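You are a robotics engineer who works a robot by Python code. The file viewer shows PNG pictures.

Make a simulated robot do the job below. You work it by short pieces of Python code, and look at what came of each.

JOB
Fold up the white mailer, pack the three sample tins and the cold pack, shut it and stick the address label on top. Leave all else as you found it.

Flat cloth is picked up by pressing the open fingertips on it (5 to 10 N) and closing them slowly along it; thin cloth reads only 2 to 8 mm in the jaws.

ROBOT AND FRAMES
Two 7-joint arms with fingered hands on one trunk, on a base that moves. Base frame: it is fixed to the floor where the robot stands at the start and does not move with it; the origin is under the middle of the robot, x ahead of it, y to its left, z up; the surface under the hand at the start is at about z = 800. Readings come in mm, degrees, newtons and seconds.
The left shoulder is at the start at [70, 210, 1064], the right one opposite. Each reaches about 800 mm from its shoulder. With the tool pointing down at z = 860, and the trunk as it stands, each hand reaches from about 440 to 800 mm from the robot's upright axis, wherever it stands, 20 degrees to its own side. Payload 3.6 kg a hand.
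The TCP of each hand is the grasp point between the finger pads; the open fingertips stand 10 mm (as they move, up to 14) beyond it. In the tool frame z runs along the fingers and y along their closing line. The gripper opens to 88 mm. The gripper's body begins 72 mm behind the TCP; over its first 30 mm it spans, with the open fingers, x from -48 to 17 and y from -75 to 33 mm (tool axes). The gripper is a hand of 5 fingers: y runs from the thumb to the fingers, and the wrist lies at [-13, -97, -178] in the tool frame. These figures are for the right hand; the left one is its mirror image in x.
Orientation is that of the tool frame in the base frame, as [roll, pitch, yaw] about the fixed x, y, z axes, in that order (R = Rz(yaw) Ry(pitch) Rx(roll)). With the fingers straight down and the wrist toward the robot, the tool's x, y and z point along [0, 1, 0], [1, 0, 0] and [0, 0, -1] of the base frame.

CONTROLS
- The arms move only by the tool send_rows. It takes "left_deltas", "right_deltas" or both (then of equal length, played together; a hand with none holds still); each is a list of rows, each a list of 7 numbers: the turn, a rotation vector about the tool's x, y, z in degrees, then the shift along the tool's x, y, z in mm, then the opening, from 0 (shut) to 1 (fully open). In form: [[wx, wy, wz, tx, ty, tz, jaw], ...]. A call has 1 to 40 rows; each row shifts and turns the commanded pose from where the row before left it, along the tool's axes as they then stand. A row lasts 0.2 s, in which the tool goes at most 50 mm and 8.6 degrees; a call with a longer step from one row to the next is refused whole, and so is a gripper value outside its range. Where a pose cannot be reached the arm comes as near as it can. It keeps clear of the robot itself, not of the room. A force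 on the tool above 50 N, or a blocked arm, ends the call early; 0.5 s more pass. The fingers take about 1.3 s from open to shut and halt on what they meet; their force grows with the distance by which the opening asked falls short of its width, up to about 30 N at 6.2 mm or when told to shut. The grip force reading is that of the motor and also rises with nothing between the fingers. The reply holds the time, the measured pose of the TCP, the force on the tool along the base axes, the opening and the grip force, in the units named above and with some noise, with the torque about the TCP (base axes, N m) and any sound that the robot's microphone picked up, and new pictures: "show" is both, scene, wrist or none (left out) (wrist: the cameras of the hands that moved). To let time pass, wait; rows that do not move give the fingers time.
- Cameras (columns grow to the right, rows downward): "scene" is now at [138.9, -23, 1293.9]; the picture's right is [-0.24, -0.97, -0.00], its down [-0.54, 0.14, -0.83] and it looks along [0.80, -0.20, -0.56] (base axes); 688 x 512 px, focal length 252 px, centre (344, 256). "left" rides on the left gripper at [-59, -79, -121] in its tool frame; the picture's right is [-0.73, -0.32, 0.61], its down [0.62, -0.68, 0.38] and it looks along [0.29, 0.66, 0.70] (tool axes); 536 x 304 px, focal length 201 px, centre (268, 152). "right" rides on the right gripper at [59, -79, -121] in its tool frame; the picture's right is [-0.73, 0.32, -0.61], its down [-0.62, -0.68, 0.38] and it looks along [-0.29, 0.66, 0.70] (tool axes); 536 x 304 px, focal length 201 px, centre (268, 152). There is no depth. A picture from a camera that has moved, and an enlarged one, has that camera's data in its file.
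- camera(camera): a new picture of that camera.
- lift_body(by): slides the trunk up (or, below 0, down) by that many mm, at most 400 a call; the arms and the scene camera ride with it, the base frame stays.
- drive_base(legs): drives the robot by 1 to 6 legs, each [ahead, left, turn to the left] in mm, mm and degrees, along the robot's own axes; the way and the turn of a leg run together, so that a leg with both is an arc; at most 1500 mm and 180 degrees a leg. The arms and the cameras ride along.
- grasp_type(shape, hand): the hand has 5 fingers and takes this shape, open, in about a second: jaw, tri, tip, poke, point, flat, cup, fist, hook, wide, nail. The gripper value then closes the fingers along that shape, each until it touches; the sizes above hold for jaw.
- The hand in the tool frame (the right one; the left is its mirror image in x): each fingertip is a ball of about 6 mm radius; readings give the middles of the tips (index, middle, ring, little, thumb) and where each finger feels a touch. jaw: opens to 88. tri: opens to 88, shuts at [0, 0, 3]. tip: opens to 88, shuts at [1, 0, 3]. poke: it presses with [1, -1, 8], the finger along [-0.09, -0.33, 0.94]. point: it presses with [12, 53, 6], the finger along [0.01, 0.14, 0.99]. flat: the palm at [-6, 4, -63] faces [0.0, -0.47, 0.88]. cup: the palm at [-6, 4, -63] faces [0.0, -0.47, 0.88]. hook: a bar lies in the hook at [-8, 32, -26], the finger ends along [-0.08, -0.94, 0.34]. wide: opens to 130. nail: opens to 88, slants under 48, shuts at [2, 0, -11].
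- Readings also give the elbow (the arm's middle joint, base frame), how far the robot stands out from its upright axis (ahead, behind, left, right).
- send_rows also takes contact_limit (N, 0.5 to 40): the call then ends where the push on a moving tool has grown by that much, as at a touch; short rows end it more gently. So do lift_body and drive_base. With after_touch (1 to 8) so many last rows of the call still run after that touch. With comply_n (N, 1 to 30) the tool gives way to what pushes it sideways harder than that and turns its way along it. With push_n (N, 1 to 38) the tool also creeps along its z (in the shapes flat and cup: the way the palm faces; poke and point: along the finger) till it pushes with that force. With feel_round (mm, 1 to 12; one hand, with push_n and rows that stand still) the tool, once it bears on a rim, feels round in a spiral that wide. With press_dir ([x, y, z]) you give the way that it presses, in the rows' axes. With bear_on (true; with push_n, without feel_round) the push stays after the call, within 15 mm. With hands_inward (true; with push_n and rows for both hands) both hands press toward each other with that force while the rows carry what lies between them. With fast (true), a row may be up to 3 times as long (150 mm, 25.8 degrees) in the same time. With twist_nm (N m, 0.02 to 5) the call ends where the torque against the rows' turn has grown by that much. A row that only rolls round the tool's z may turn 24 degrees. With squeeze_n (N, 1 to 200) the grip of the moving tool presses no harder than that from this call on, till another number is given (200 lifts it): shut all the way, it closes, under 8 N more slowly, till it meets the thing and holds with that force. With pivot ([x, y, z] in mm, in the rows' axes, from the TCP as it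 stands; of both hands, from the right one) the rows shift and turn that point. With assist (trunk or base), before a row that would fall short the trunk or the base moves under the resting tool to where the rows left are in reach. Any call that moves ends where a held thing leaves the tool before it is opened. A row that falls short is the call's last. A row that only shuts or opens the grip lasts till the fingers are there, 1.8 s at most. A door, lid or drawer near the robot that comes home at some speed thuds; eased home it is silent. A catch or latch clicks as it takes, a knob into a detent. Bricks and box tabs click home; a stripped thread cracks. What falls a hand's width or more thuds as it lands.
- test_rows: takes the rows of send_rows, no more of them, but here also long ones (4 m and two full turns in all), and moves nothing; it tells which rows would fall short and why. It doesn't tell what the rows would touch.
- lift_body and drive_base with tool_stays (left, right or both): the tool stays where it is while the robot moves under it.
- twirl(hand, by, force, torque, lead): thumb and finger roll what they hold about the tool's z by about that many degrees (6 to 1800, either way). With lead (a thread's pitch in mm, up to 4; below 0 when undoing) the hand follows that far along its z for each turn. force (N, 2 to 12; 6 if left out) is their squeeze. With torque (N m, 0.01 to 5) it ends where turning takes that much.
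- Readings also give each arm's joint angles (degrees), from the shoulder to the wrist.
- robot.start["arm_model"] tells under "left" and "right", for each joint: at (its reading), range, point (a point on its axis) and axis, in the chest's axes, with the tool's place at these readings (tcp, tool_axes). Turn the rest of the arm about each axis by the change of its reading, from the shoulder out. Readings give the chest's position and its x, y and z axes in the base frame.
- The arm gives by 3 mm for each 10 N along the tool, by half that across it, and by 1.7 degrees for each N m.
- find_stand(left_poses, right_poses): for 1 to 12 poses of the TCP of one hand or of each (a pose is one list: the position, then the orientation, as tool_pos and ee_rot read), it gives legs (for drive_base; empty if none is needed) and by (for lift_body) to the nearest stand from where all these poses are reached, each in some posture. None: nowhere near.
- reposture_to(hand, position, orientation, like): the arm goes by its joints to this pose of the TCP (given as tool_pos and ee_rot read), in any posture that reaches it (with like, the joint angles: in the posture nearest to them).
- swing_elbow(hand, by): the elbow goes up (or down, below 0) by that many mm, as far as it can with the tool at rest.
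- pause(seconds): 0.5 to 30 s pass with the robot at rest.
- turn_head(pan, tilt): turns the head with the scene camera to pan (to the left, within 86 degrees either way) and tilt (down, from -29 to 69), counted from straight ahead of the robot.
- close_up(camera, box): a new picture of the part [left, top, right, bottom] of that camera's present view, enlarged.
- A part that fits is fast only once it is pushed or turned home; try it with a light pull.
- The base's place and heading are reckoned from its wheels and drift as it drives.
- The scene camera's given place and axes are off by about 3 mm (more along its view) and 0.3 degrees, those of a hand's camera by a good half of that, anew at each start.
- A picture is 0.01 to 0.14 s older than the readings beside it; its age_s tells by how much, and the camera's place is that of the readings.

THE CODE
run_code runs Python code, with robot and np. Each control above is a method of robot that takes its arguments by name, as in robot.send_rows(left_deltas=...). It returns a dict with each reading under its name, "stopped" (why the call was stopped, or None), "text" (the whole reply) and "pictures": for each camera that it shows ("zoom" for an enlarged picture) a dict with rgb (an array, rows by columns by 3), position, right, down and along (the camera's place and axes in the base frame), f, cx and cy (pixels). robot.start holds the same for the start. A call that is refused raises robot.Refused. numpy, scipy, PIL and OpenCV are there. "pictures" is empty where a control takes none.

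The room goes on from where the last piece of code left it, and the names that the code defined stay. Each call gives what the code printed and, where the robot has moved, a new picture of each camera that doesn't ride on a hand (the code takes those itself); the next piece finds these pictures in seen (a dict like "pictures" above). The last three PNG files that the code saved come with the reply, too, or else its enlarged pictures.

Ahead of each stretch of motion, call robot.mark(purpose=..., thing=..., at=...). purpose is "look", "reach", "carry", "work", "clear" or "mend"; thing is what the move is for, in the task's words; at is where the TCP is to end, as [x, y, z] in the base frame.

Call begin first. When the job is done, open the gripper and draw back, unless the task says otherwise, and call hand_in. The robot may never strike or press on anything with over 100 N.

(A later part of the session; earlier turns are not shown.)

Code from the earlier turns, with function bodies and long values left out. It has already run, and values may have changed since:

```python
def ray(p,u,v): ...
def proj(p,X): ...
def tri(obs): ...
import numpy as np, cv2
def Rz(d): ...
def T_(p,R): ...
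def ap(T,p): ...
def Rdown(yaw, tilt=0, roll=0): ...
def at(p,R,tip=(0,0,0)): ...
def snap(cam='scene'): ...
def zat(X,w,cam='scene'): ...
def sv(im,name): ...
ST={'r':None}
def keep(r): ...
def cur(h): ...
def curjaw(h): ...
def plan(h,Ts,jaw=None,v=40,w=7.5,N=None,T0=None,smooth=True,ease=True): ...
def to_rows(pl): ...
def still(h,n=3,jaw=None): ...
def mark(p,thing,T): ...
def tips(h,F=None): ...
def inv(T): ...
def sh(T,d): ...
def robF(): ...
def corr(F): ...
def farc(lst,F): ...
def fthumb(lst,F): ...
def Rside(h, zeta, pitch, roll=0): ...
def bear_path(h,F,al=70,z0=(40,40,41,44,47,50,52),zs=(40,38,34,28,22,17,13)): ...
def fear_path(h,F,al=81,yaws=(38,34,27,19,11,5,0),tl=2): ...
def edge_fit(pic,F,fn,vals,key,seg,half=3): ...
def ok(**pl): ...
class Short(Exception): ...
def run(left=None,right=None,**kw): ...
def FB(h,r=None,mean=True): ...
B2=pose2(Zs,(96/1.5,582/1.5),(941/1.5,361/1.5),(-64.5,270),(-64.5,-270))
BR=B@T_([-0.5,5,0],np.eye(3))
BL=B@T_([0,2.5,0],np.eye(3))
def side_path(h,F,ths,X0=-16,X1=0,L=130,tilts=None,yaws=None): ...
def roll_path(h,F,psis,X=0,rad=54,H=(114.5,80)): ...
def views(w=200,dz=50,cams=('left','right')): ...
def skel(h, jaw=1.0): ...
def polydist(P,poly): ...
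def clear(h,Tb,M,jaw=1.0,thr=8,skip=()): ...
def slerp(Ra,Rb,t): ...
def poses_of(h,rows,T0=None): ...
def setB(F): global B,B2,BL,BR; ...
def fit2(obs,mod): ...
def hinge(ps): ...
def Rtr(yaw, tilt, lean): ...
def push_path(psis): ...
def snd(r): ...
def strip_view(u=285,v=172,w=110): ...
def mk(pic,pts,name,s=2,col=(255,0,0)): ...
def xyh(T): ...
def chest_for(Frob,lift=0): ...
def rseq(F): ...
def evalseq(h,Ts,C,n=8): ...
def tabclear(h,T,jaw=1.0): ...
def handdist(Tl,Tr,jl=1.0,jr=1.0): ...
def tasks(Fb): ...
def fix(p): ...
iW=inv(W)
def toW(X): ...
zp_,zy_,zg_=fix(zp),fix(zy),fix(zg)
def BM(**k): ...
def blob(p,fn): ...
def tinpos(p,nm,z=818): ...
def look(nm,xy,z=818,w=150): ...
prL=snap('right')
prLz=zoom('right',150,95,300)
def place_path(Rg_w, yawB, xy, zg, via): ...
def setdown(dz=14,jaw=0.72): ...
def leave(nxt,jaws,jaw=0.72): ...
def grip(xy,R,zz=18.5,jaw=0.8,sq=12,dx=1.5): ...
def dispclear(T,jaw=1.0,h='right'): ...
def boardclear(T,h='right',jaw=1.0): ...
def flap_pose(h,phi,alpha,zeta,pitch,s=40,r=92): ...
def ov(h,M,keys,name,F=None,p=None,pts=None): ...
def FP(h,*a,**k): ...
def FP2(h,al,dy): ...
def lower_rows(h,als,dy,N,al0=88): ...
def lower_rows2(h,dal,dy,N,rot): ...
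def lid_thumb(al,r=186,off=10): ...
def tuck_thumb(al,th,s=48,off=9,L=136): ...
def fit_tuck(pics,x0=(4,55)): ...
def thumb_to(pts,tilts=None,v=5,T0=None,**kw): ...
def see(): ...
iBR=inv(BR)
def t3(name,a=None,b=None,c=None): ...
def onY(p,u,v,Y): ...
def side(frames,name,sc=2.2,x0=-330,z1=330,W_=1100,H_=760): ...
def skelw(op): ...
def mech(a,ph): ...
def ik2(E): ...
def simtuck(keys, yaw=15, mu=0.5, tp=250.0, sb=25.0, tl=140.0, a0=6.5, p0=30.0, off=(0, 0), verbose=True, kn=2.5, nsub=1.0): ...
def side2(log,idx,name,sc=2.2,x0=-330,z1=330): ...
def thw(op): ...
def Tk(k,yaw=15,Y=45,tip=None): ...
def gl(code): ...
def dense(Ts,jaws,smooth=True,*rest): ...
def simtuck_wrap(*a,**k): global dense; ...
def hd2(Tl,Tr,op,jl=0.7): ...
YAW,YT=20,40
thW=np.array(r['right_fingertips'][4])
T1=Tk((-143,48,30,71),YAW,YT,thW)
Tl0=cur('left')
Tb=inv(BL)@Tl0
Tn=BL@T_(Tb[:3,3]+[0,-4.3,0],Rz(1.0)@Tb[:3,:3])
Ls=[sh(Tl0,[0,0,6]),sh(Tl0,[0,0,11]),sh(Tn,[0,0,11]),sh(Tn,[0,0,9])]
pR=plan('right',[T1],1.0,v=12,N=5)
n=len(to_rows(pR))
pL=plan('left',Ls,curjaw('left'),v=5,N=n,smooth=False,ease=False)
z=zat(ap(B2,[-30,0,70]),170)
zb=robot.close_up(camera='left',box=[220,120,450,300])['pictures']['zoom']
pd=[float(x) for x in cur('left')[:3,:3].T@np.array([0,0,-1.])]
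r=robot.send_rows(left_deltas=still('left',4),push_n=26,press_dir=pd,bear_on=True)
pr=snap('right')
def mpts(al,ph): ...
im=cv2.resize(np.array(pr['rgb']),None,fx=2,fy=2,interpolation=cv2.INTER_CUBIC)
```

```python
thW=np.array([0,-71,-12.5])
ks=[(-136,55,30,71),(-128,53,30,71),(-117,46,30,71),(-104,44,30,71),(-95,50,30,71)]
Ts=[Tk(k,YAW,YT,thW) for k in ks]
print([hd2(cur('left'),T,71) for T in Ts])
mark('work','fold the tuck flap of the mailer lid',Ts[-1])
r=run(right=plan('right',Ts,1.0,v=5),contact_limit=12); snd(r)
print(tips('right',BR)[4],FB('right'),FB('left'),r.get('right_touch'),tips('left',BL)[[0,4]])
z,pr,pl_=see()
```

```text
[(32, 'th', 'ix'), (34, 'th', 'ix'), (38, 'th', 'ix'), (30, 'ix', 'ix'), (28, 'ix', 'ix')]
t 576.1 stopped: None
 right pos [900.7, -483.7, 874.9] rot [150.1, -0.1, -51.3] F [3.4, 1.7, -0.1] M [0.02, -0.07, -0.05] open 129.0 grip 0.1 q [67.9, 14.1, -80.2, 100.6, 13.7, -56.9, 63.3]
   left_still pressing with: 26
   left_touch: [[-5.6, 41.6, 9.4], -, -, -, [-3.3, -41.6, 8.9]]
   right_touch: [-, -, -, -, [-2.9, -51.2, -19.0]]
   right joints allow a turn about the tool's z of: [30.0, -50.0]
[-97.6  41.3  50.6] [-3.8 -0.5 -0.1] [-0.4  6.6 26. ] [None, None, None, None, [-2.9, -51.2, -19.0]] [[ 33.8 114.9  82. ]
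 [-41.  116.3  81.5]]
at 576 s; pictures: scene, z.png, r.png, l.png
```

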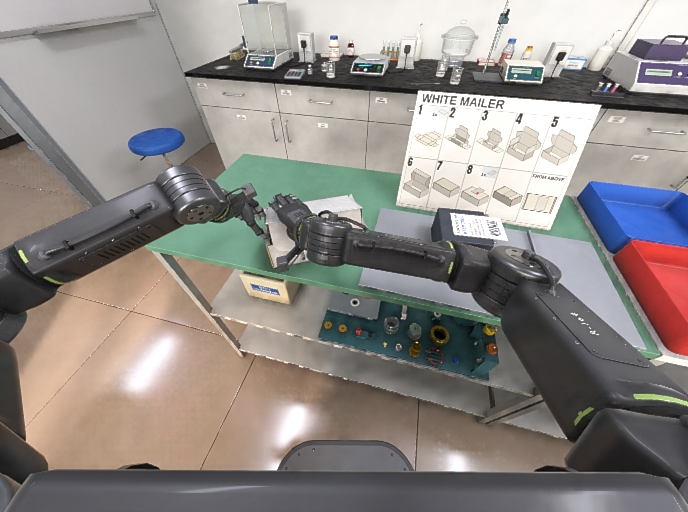

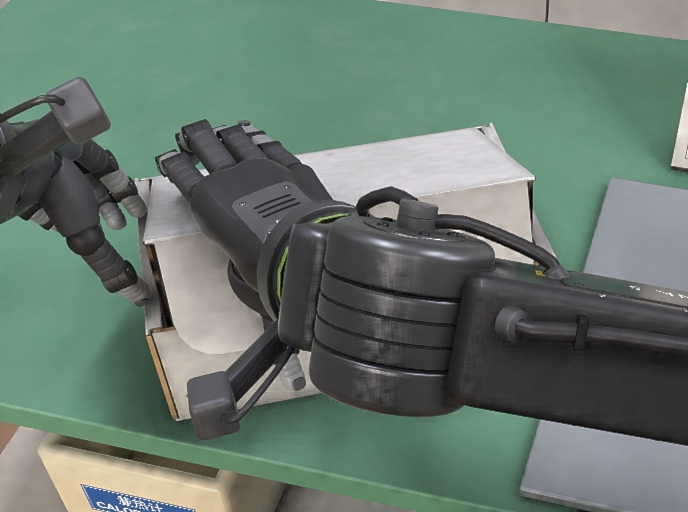

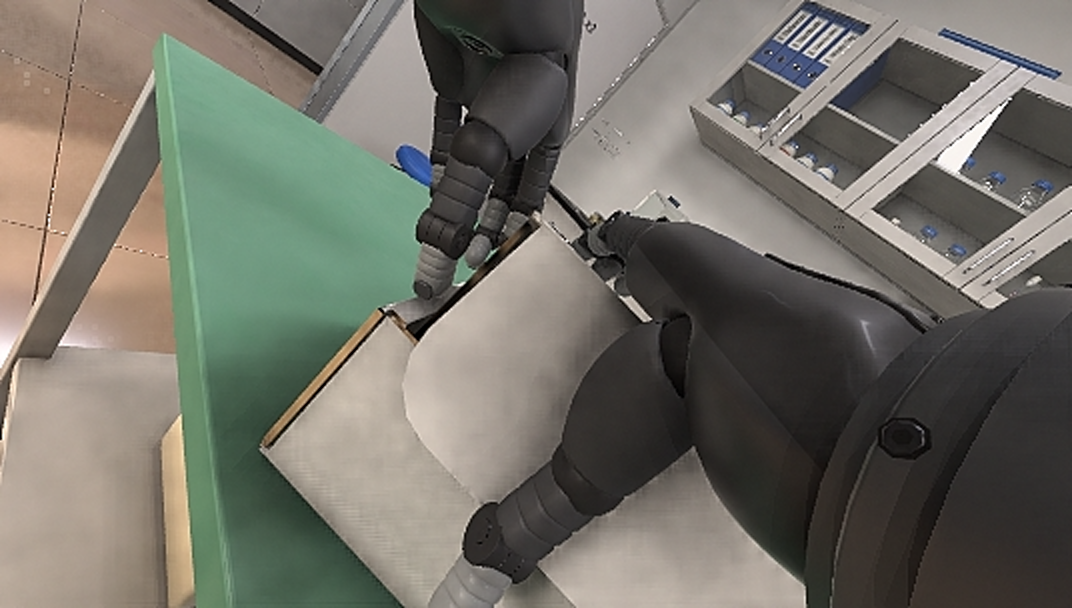

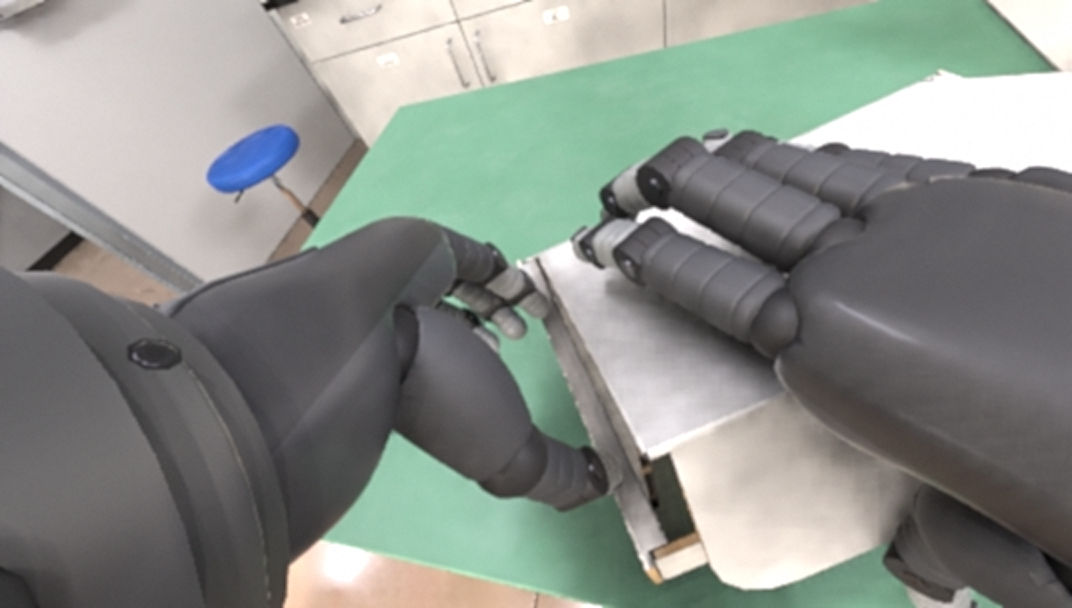

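```python
def t3b(name,a=None,b=None,c=None):
    o=[]
    if a: o.append((pr,a[0]/2,a[1]/2))
    if b: o.append((pl_,b[0]/2,b[1]/2))
    if c: o.append((fix(z),c[0],c[1]))
    X,e=tri(o); print(name,np.round(ap(iBR,X),1),np.round(e,1)); return ap(iBR,X)
t3b('root',(541,225),(668,452),(155,243))
t3b('sidetop',(383,309),(651,568),(149,334))
t3b('sidebot',(262,444),(658,582),(178,419))
t3b('tipstart',(440,463),(790,587),(228,354))
Tc=cur('right'); print('touch',np.round(ap(iBR@Tc,ST['r']['right_touch'][4]),1),'ball',np.round(ap(iBR@Tc,ST['r']['right_fingertips'][4]),1))
for nm_,(u,v),x in (('IP',(487,541),6),('MCP',(575,468),6),('dist',(455,595),3),('IPtop',(497,508),0),('IPbot',(520,580),0)):
    o,d=ray(pr,u/2,v/2); o=ap(inv(Tc),o); d=Tc[:3,:3].T@d; q=o+d*(x-o[0])/d[0]; print(nm_,np.round(q,1),np.round(ap(iBR@Tc,q),1))
zz_=zat(ap(B2,[-95,40,60]),45); sv(cv2.resize(zz_['rgb'],None,fx=1.5,fy=1.5,interpolation=cv2.INTER_CUBIC),'c.png')
```

```text
root [-54.6  95.7 124.8] [1.4 0.5 1.6]
sidetop [-68.2 110.5  74.3] [1.8 0.6 1.4]
sidebot [-67.5 111.2   0.3] [2.4 0.5 2.6]
tipstart [-82.7  70.8  62.4] [3.9 4.9 0.9]
touch [-83.1  42.9  65.8] ball [-97.6  41.3  50.6]
IP [  6.  -58.7 -28.5] [-96.7  47.4  70.3]
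MCP [  6.  -43.2 -53.2] [-95.7  47.8  99.5]
dist [  3.  -69.7 -18.1] [-99.8  43.2  55.8]
IPtop [  0.  -47.9 -16.7] [-80.4  47.   65.5]
IPbot [ -0.  -63.8 -37.3] [-103.    38.8   75.4]
at 576 s; pictures: c.png
```

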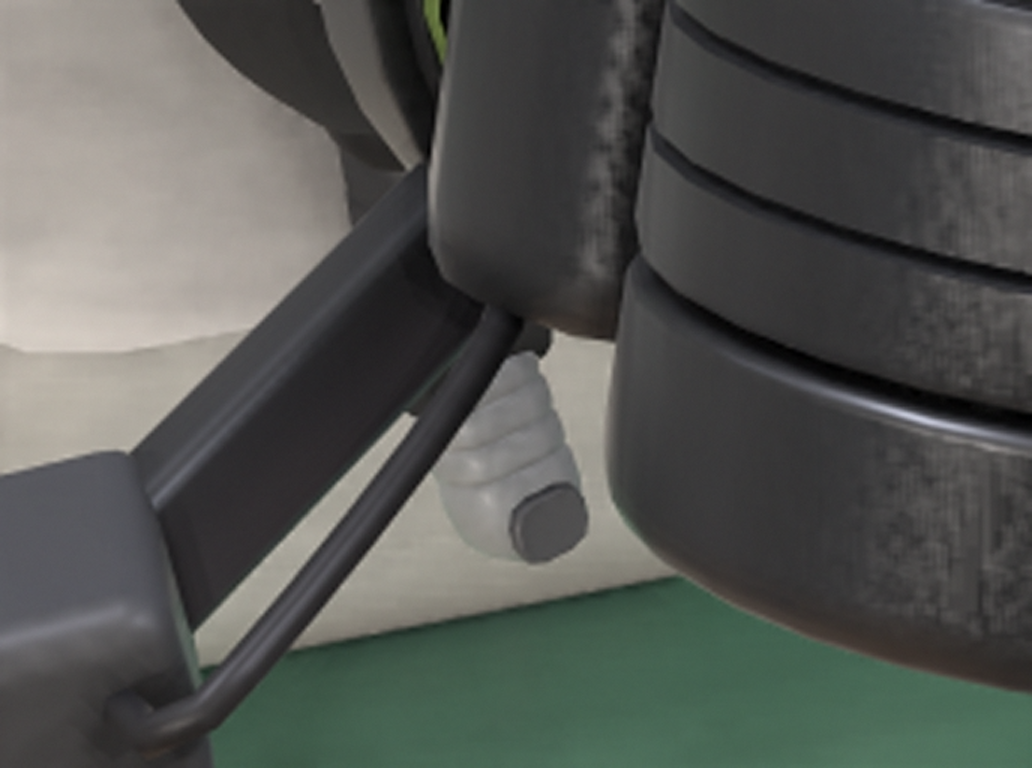

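```python
thW=np.array(ST['r']['right_fingertips'][4]); print(thW); thW=np.array([0,-71,-12.5])
ks=[(-92,66,30,71),(-85,80,29,71),(-78,84,28,71),(-68.5,84,27,71)]
Ts=[Tk(k,YAW,38,thW) for k in ks]
print([hd2(cur('left'),T,71) for T in Ts])
mark('work','steer the tuck flap over the front wall',Ts[-1])
r=run(right=plan('right',Ts,1.0,v=5),contact_limit=8); snd(r)
print(tips('right',BR),FB('right'),FB('left'),r.get('right_touch'),tips('left',BL)[[0,4]])
z,pr,pl_=see()
```

```text
[  0.5 -71.1 -12.9]
[(33, 'ix', 'ix'), (34, 'ix', 'ix'), (35, 'ix', 'ix'), (36, 'ix', 'ix')]
t 578.7 stopped: None
 right pos [871.1, -491.0, 906.4] rot [152.9, 0.1, -51.7] F [3.2, -0.3, -0.2] M [-0.02, -0.02, -0.16] open 129.3 grip 0.1 q [74.2, 11.3, -78.9, 93.0, 24.3, -55.8, 58.1]
   left_still pressing with: 26
   left_touch: [[-4.9, 41.0, 8.8], -, -, -, [-1.5, -41.6, 9.3]]
   right_touch: [-, -, -, -, [-2.1, -51.1, -18.1]]
   right joints allow a turn about the tool's z of: [30.0, -40.0]
[[ 48.8  84.6 149.1]
 [ 55.   72.  148.6]
 [ 58.   59.4 151.5]
 [ 50.6  39.5 164.2]
 [-68.4  38.7  85.5]] [-2.9  1.3 -0.2] [ 0.   5.7 25.3] [None, None, None, None, [-2.1, -51.1, -18.1]] [[ 33.8 115.   81.9]
 [-40.9 116.4  81.4]]
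at 579 s; pictures: scene, z.png, r.png, l.png
```

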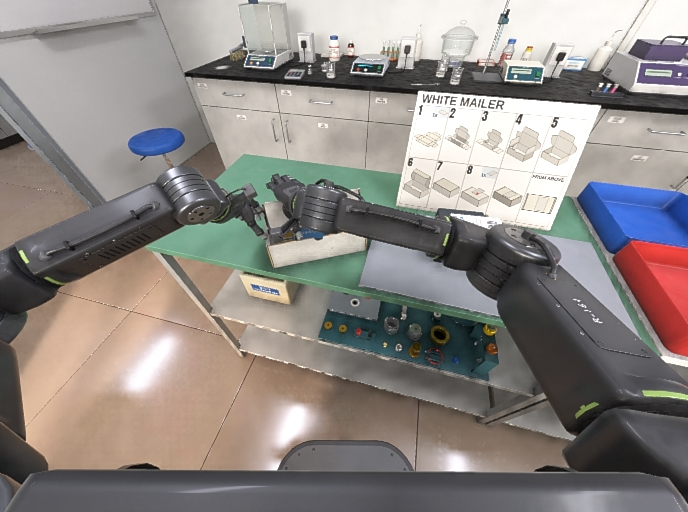

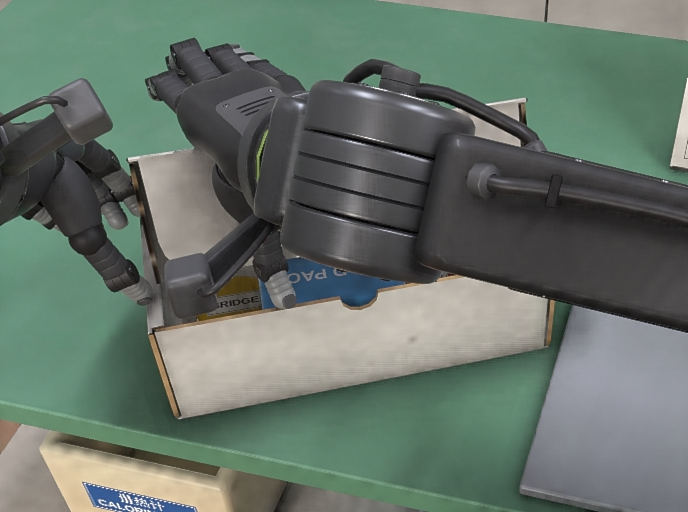

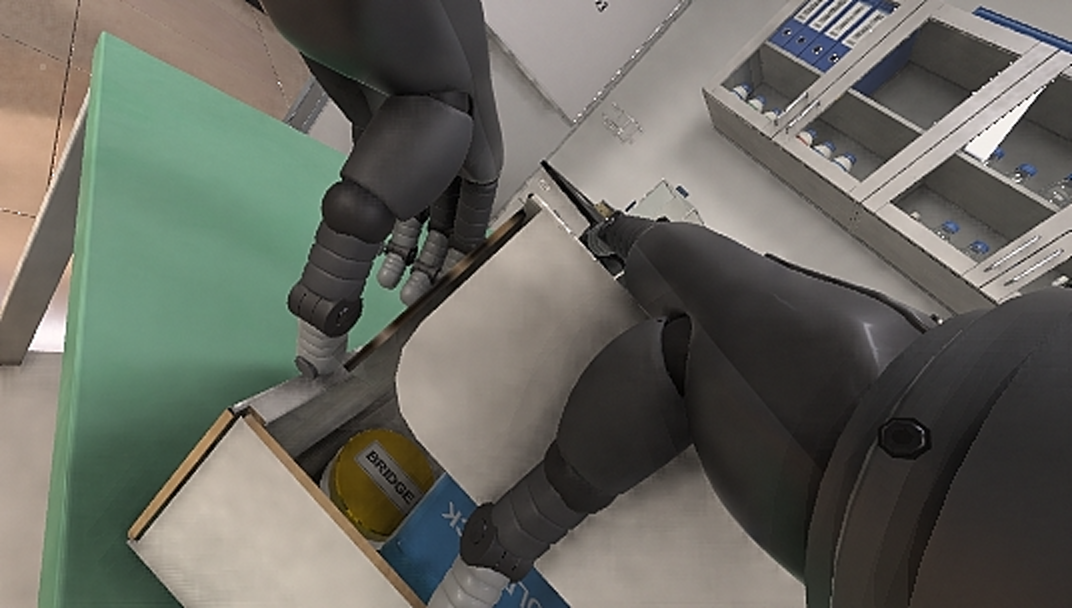

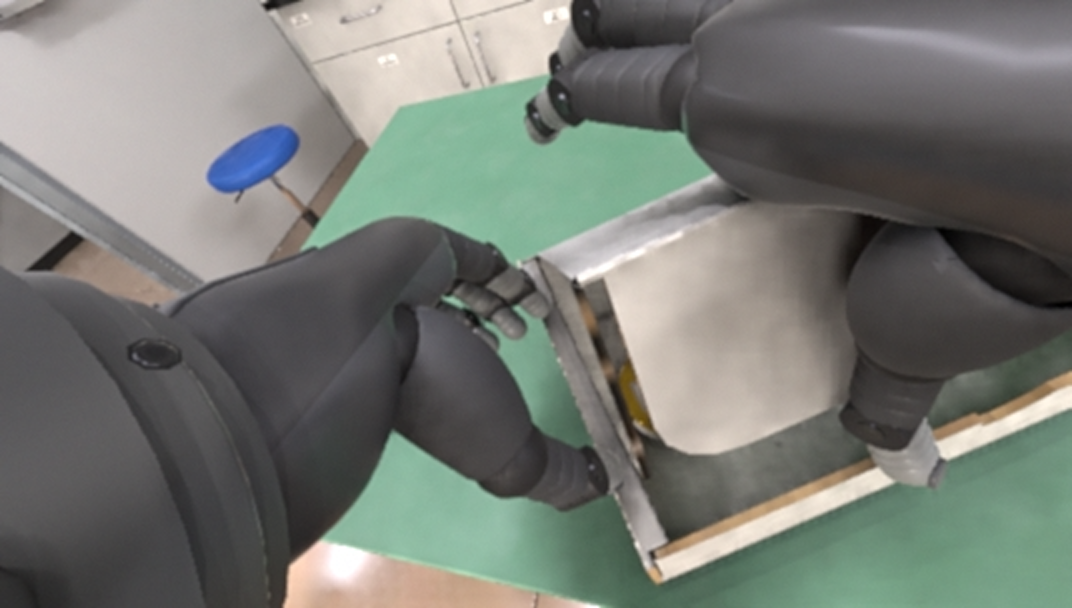

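```python
def thw2(op): return np.array([0,-op,np.interp(op,[6,30,40,50,60,71],[3,3.5,3,0.5,-5,-12.5])])
jw=lambda op: float(np.clip((op-6.2)/65,0,1))
ks=[(-66,85,25,60),(-63.5,85,23,52),(-62,85,22,46),(-62,85,20,42),(-63,85,18.5,40.5)]
Ts=[Tk(k,YAW,38,thw2(k[3])) for k in ks]
print([hd2(cur('left'),T,k[3]) for T,k in zip(Ts,ks)])
mark('work','push the tuck flap down inside the front wall',Ts[-1])
pl=plan('right',Ts,[jw(k[3]) for k in ks],v=3.5,w=1.5,smooth=False); print(len(to_rows(pl)))
r=run(right=pl,contact_limit=12); snd(r)
print(tips('right',BR),r['right_fingertips'],FB('right'),FB('left'),r.get('right_touch'))
z,pr,pl_=see()
```

```text
[(36, 'ix', 'ix'), (38, 'ix', 'ix'), (40, 'cam', 'palm'), (40, 'cam', 'palm'), (40, 'cam', 'palm')]
10
t 581.4 stopped: None
 right pos [889.3, -472.3, 900.2] rot [161.6, 0.0, -51.1] F [1.1, -0.5, 1.8] M [-0.03, 0.04, -0.02] open 108.8 grip 5.2 q [76.5, 12.9, -78.8, 95.4, 35.5, -61.6, 53.7]
   left_still pressing with: 26
   left_touch: [[-5.0, 40.3, 8.8], -, -, -, [-2.0, -40.9, 9.0]]
   right_touch: [[6.0, 54.6, -0.9], -, -, -, [-2.4, -46.4, -21.9]]
   right joints allow a turn about the tool's z of: [50.0, -110.0]
[[ 23.5  73.3 122.1]
 [ 29.1  60.3 122.8]
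 [ 30.5  45.8 120.6]
 [ 26.9  30.4 135.3]
 [-78.5  31.9  85.2]] [[5.0, 59.1, -3.4], [-9.1, 60.0, -3.9], [-23.2, 55.8, -2.9], [-36.4, 52.2, -19.6], [1.4, -57.0, -3.2]] [-0.9  0.8  1.8] [ 0.2  6.4 26.1] [[6.0, 54.6, -0.9], None, None, None, [-2.4, -46.4, -21.9]]
at 581 s; pictures: scene, z.png, r.png, l.png
```

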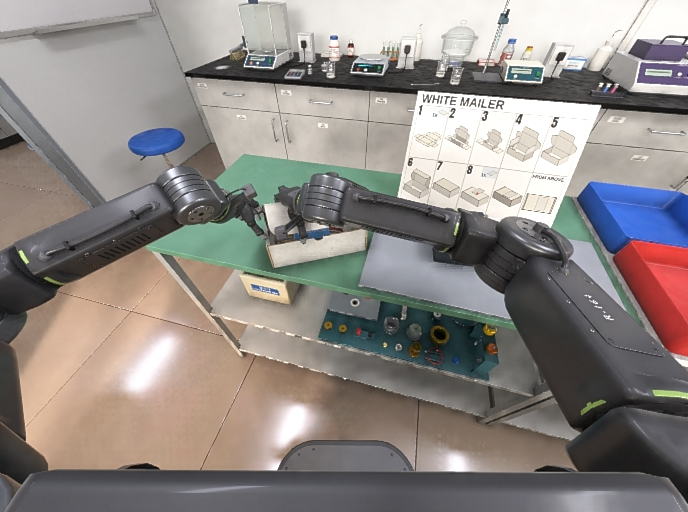

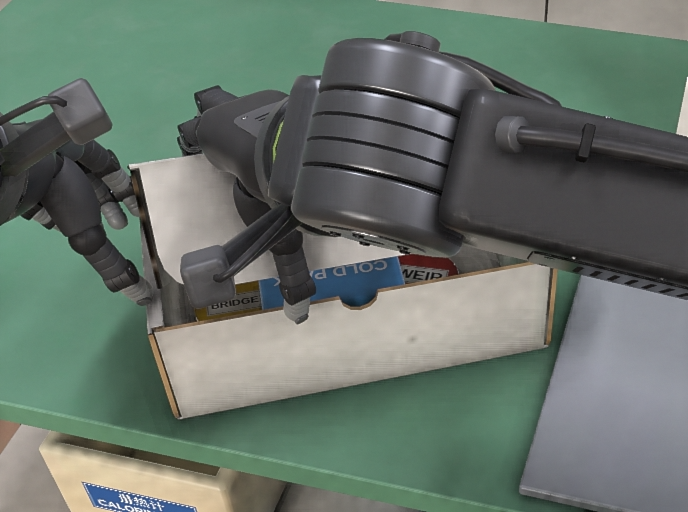

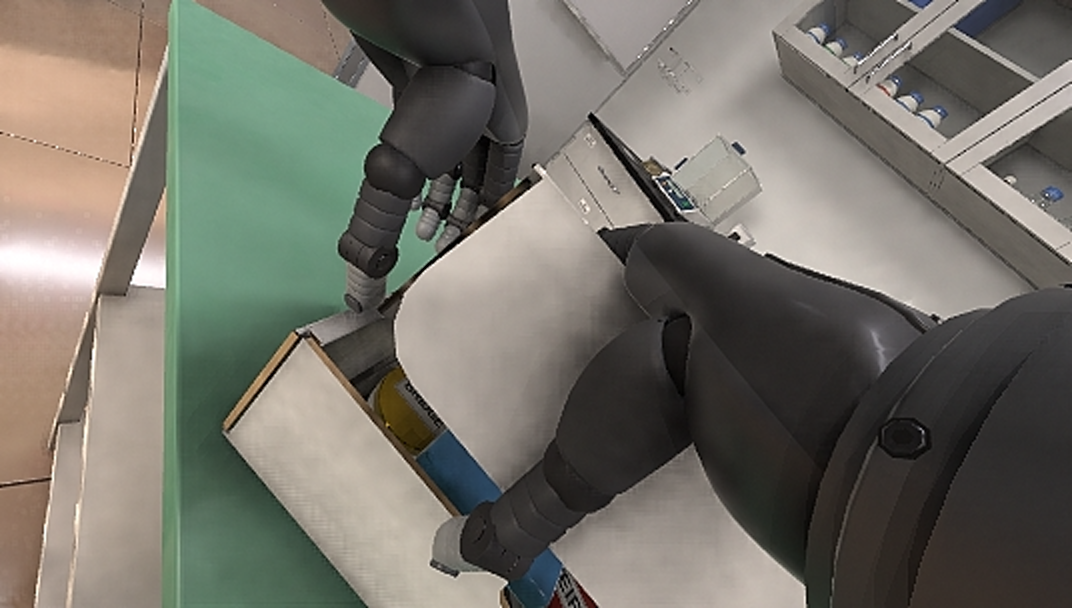

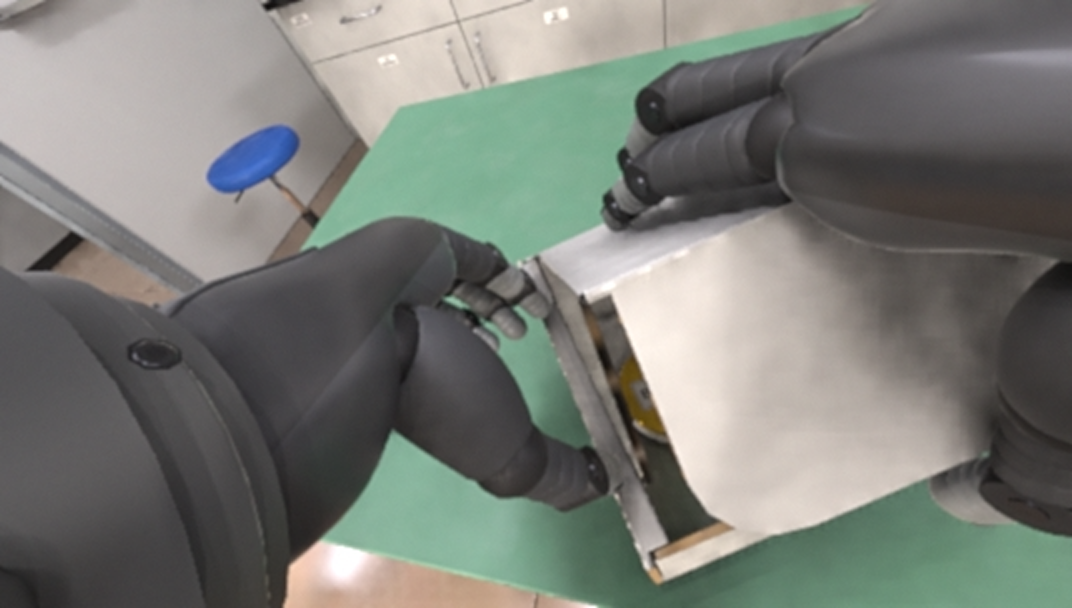

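```python
ks=[(-65,85,24,50)]
Ts=[Tk(k,YAW,36,thw2(k[3])) for k in ks]
mark('work','push the tuck flap down inside the front wall',Ts[-1])
pl=plan('right',Ts,jw(50),v=3.5,w=1.5,smooth=False); rows=to_rows(pl)
for x in rows: x[6]=jw(50)
rows+= [[0]*6+[jw(50)]]*2
print(len(rows))
r=run(right=rows,contact_limit=10); snd(r)
print(tips('right',BR),r['right_fingertips'],FB('right'),FB('left'),r.get('right_touch'))
print([np.round(ap(iBR@cur('right'),t_),1) for t_ in r.get('right_touch',[]) if t_ is not None])
z,pr,pl_=see()
```

```text
7
t 583.3 stopped: None
 right pos [885.9, -474.4, 906.0] rot [156.2, -0.1, -51.0] F [0.3, 1.8, 0.0] M [-0.02, 0.04, 0.02] open 96.0 grip 5.7 q [74.7, 13.8, -78.4, 97.4, 28.6, -59.0, 56.5]
   left_mean force: [2.2, -6.31, 25.99]
   left_still pressing with: 26
   left_touch: [[-5.0, 40.6, 8.8], -, -, -, [-1.6, -40.9, 9.0]]
   right_mean force: [1.41, 2.23, 0.04]
   right_touch: [[5.0, 47.4, 2.2], -, -, -, [-1.1, -42.2, -19.4]]
   right joints allow a turn about the tool's z of: [30.0, -40.0]
[[ 21.   70.2 127.3]
 [ 25.6  58.2 125.9]
 [ 27.2  44.4 125.4]
 [ 24.2  29.2 139.7]
 [-65.   35.7  86.6]] [[3.4, 52.1, -0.3], [-9.4, 51.7, 1.0], [-22.9, 48.5, 0.1], [-36.1, 46.9, -16.2], [0.8, -49.1, -0.4]] [-2.1 -1.7  0. ] [-0.1  6.7 26. ] [[5.0, 47.4, 2.2], None, None, None, [-1.1, -42.2, -19.4]]
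[array([ 17.3,  70.6, 123.1]), array([-65.6,  33.4, 106.7])]
at 583 s; pictures: scene, z.png, r.png, l.png
```

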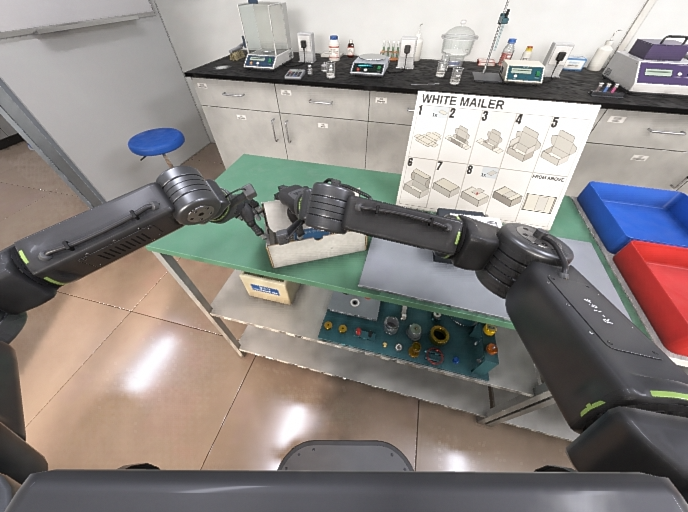

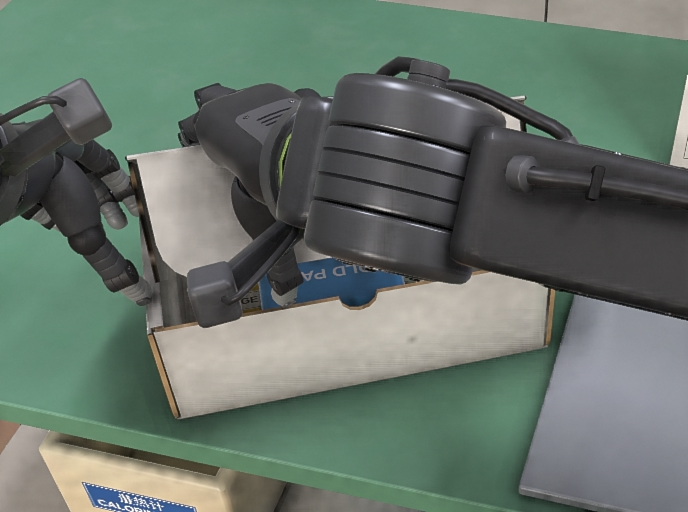

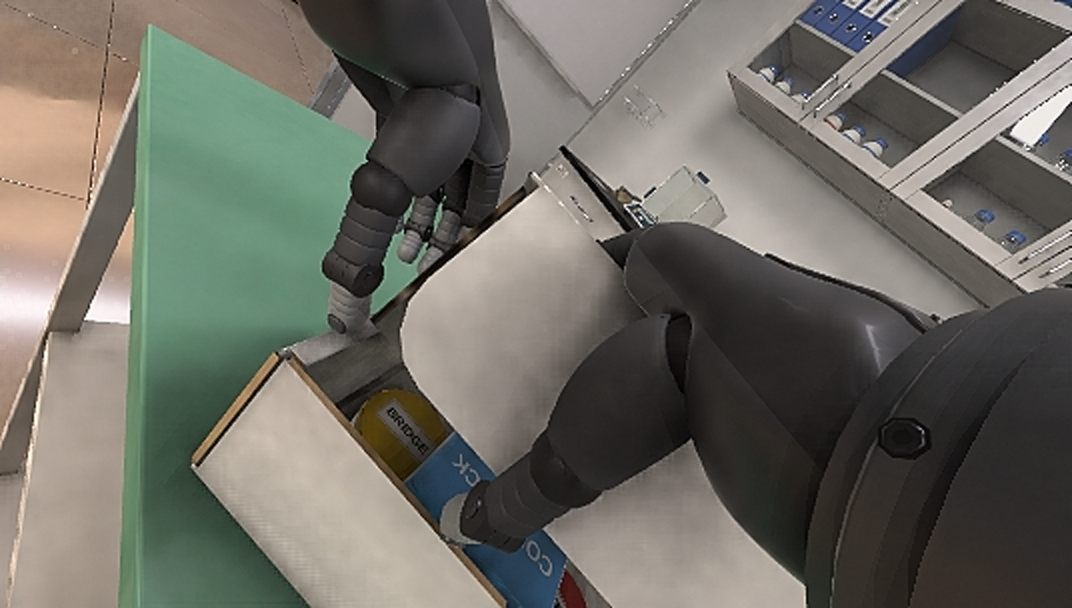

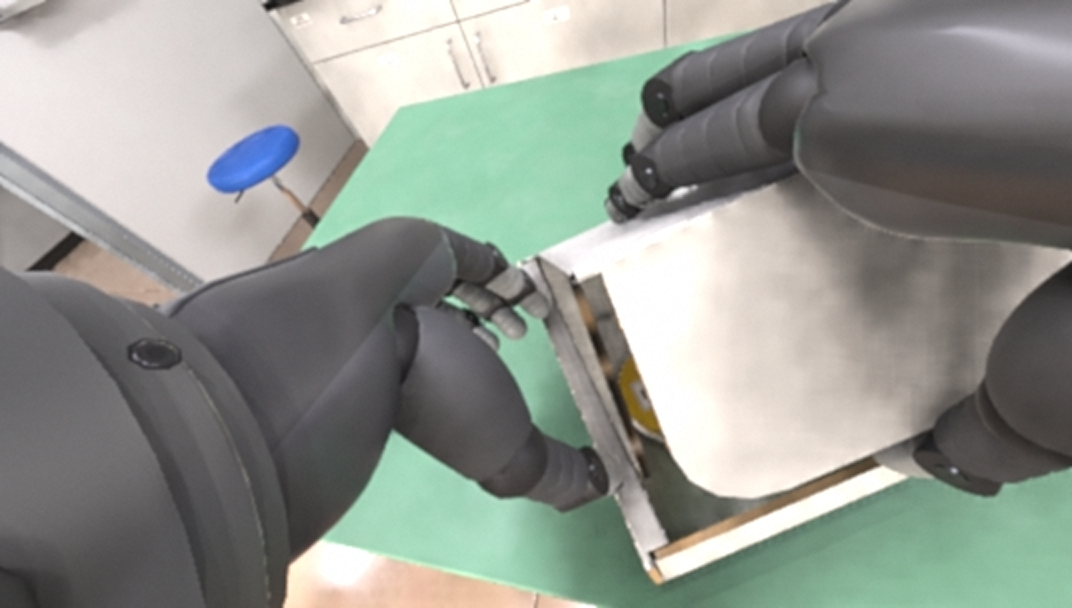

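```python
ks=[(-63.5,85,20,48),(-63,84.5,16.5,46),(-63,84,13.5,45)]
Ts=[Tk(k,YAW,36,thw2(k[3])) for k in ks]
print([hd2(cur('left'),T,k[3]) for T,k in zip(Ts,ks)])
mark('work','push the tuck flap down inside the front wall',Ts[-1])
pl=plan('right',Ts,jw(45),v=2.5,w=1.5,smooth=False); rows=to_rows(pl)
for x in rows: x[6]=jw(45)
rows+= [[0]*6+[jw(45)]]*1
print(len(rows))
r=run(right=rows,contact_limit=16); snd(r)
print(tips('right',BR),r['right_fingertips'],FB('right'),FB('left'),r.get('right_touch'))
print([np.round(ap(iBR@cur('right'),t_),1) for t_ in r.get('right_touch',[]) if t_ is not None])
z,pr,pl_=see()
```

```text
[(41, 'ix', 'ix'), (39, 'ix', 'ix'), (38, 'cam', 'cam')]
9
t 585.8 stopped: None
 right pos [888.0, -477.0, 898.9] rot [165.6, -0.4, -51.5] F [2.6, 0.1, 3.8] M [-0.18, 0.16, -0.04] open 76.0 grip 2.2 q [77.7, 10.6, -78.2, 91.3, 40.4, -63.3, 50.7]
   left_still pressing with: 26
   left_touch: [[-4.6, 41.3, 9.9], -, -, -, [-2.0, -40.3, 8.8]]
   right_touch: [[6.5, 41.5, 5.5], [-9.1, 42.2, 7.5], -, -, [0.3, -40.0, 5.1]]
   right joints allow a turn about the tool's z of: [40.0, -100.0]
[[ 15.5  74.2 107.1]
 [ 20.4  59.8 105.7]
 [ 21.6  45.6 109.3]
 [ 22.2  32.3 121.2]
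 [-64.   41.1  84.8]] [[6.1, 44.4, 3.0], [-9.1, 43.8, 4.2], [-22.9, 41.2, -0.3], [-35.5, 40.3, -12.9], [1.8, -44.4, 3.2]] [-2.5  0.7  3.8] [ 0.1  4.4 25.2] [[6.5, 41.5, 5.5], [-9.1, 42.2, 7.5], None, None, [0.3, -40.0, 5.1]]
[array([ 13.3,  73.8, 103.9]), array([ 19.7,  59.6, 102.1]), array([-59. ,  41.3,  84. ])]
at 586 s; pictures: scene, z.png, r.png, l.png
```

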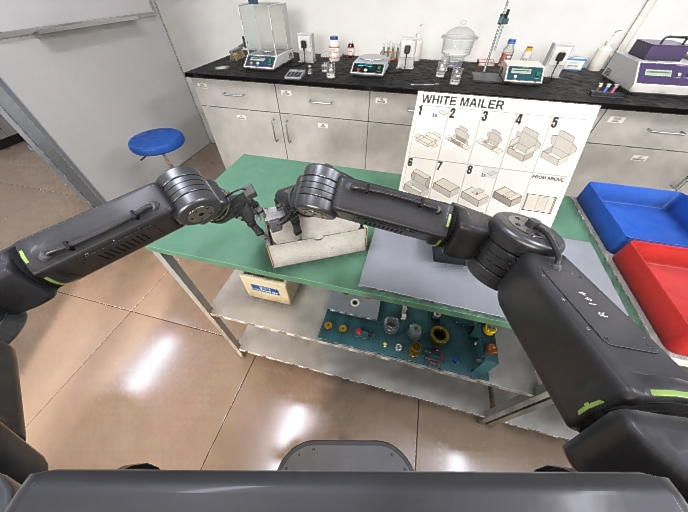

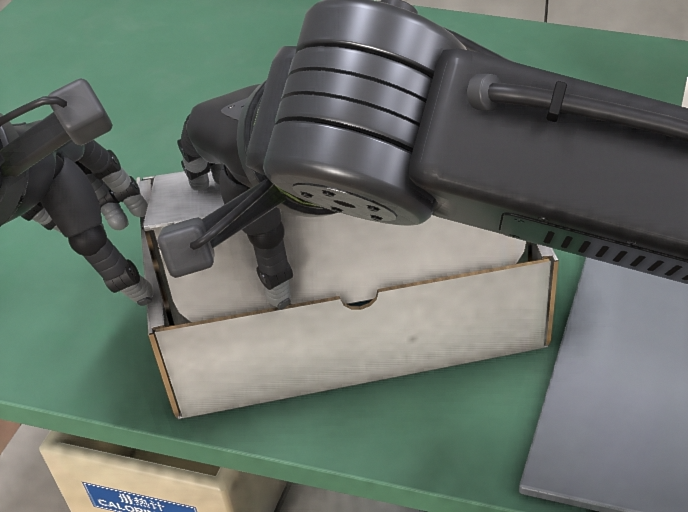

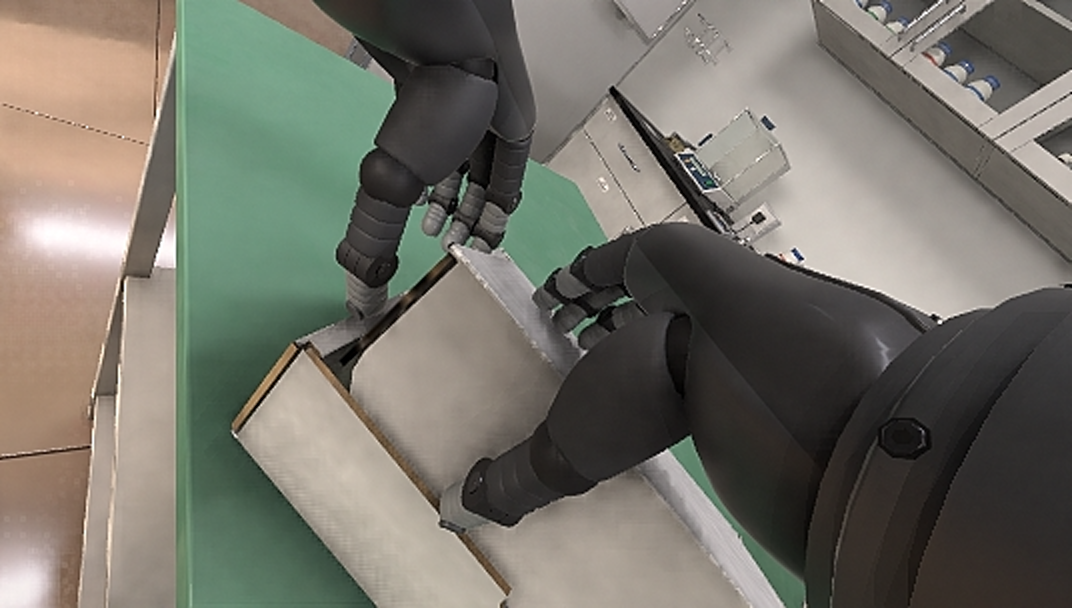

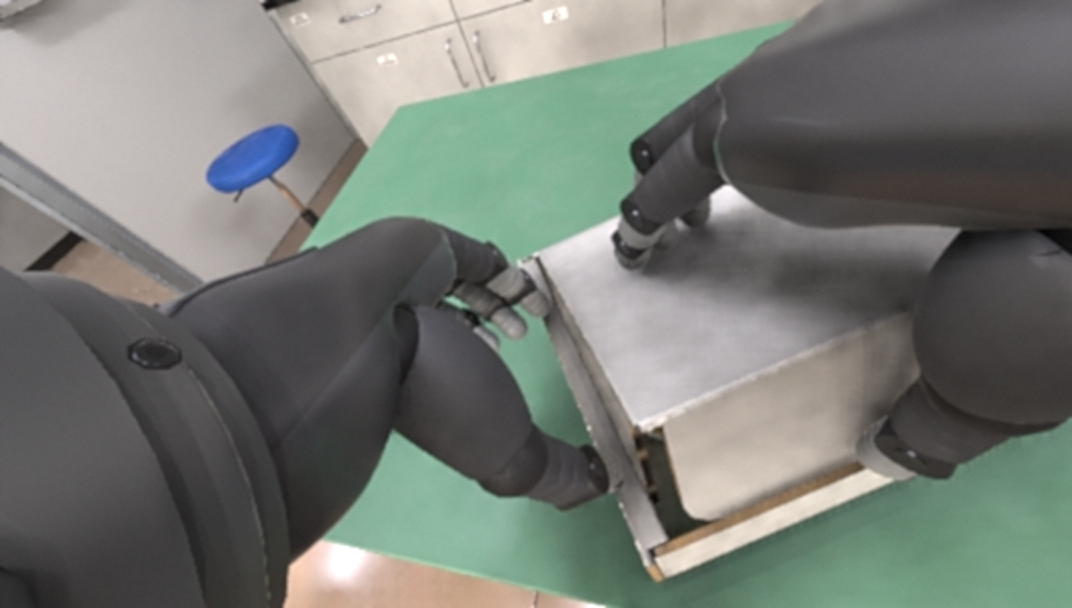

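```python
md=np.array([-9.2,47,3.2])
path=[((10,57,104.5),13.5),((-4,48,100),13),((-20,36,94),12),((-34,24,88),11),((-42,16,84),10)]
Ts=[BR@at(p,Rdown(YAW,t_),md) for p,t_ in path]
print([np.round(ap(iBR@T,thw2(48))) .tolist() for T in Ts])
mark('work','press the mailer lid shut',Ts[-1])
pl=plan('right',Ts,jw(48),v=5,w=2); rows=to_rows(pl)
for x in rows: x[6]=jw(48)
print(len(rows))
r=run(right=rows,contact_limit=14); snd(r)
print(tips('right',BR),FB('right'),FB('left'),r.get('right_touch'))
z,pr,pl_=see()
```

```text
[[-80.0, 34.0, 84.0], [-95.0, 25.0, 81.0], [-111.0, 13.0, 76.0], [-125.0, 1.0, 72.0], [-133.0, -7.0, 70.0]]
18
t 590.3 stopped: None
 right pos [933.7, -412.0, 877.3] rot [170.4, 0.3, -51.3] F [-0.1, -1.0, 2.3] M [-0.05, 0.08, 0.02] open 84.4 grip 0.1 q [76.4, 21.9, -79.4, 108.3, 43.0, -69.5, 54.0]
   left_still pressing with: 26
   left_touch: [[-5.3, 40.6, 8.9], -, -, -, [-1.8, -41.4, 9.4]]
   right_touch: [-, [-8.7, 44.4, 11.6], -, -, -]
   right joints allow a turn about the tool's z of: [100.0, -120.0]
[[ -44.2   27.3   81.7]
 [ -43.4   13.2   80.5]
 [ -38.     0.2   85.4]
 [ -40.1  -12.6   95.6]
 [-133.4   -8.    67.8]] [0.4 0.9 2.3] [-0.3  5.9 26.1] [None, [-8.7, 44.4, 11.6], None, None, None]
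at 590 s; pictures: scene, z.png, r.png, l.png
```

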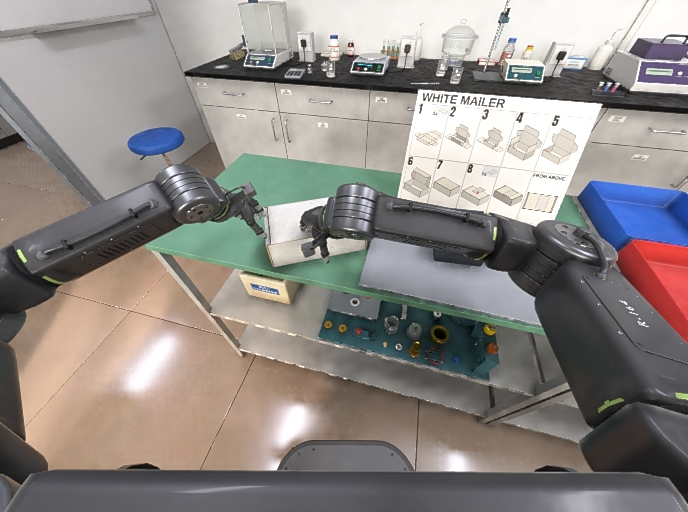

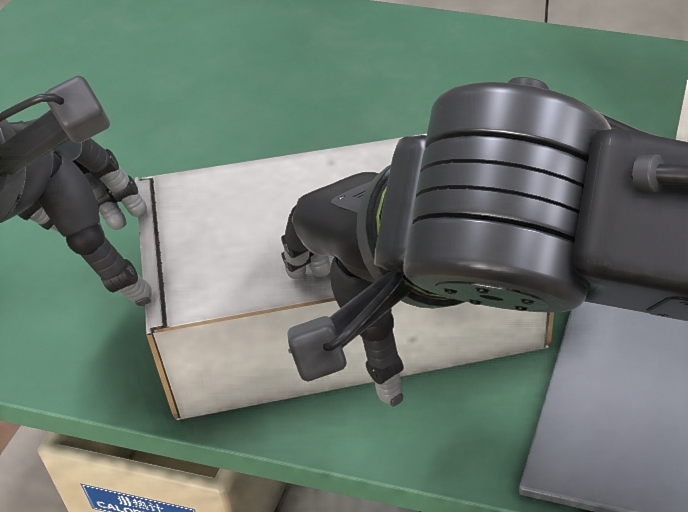

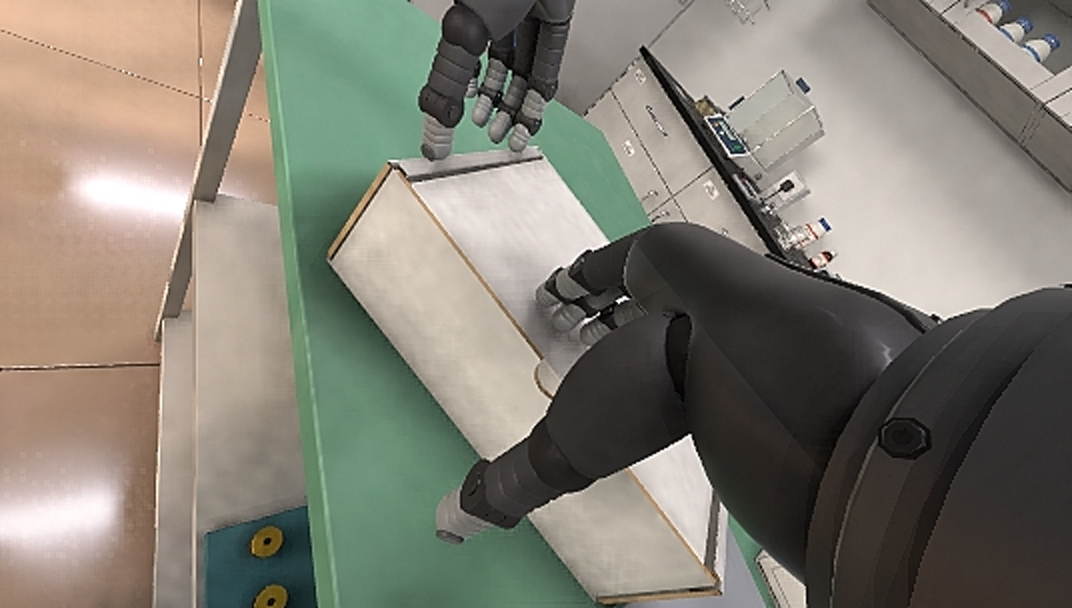

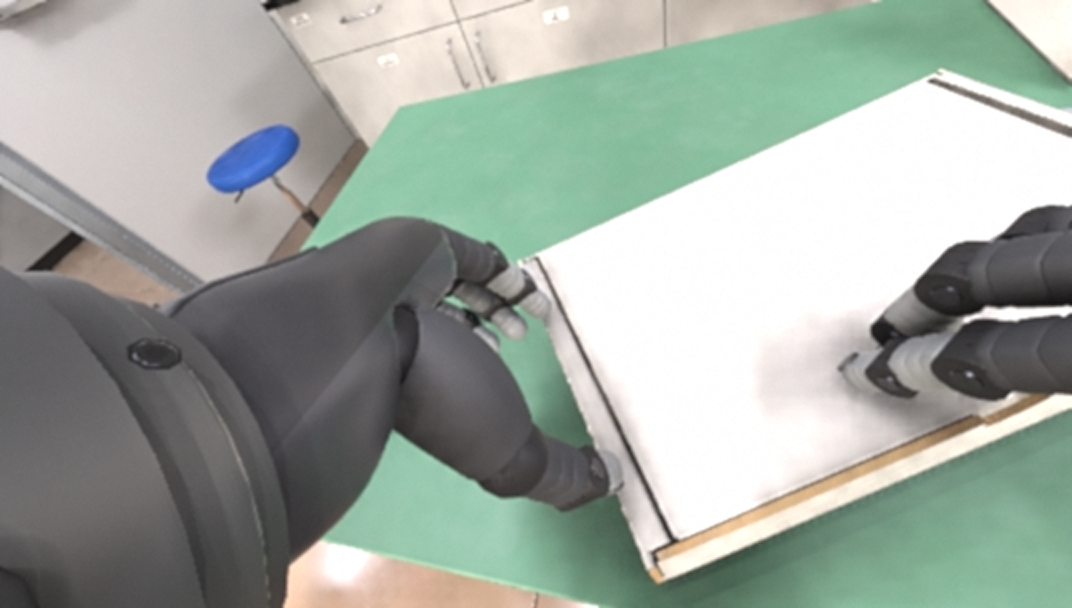

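```python
mark('work','press the mailer lid shut',cur('right'))
pd=[float(x) for x in cur('right')[:3,:3].T@np.array([0,0,-1.])]
r=robot.send_rows(right_deltas=still('right',3),push_n=6,press_dir=pd); keep(r); snd(r)
print(r['stopped'],tips('right',BR)[:2],FB('right'),FB('left'))
for nm_,p_ in (('a',prL),('b',prLz),('c',zy_)):
    s_=2 if p_['rgb'].shape[1]<600 else 1.5
    sv(cv2.resize(np.array(p_['rgb']),None,fx=s_,fy=s_,interpolation=cv2.INTER_CUBIC),nm_+'.png'); print(nm_,np.round(ap(iW,p_['position'])))
```

```text
None [[-43.3  27.1  79.8]
 [-39.9  14.1  79.2]] [-0.9  0.2  2. ] [ 0.3  6.1 25.2]
a [  89. -857.  191.]
b [  89. -857.  191.]
c [-316. -619.  473.]
at 591 s; pictures: scene, a.png, b.png, c.png
```

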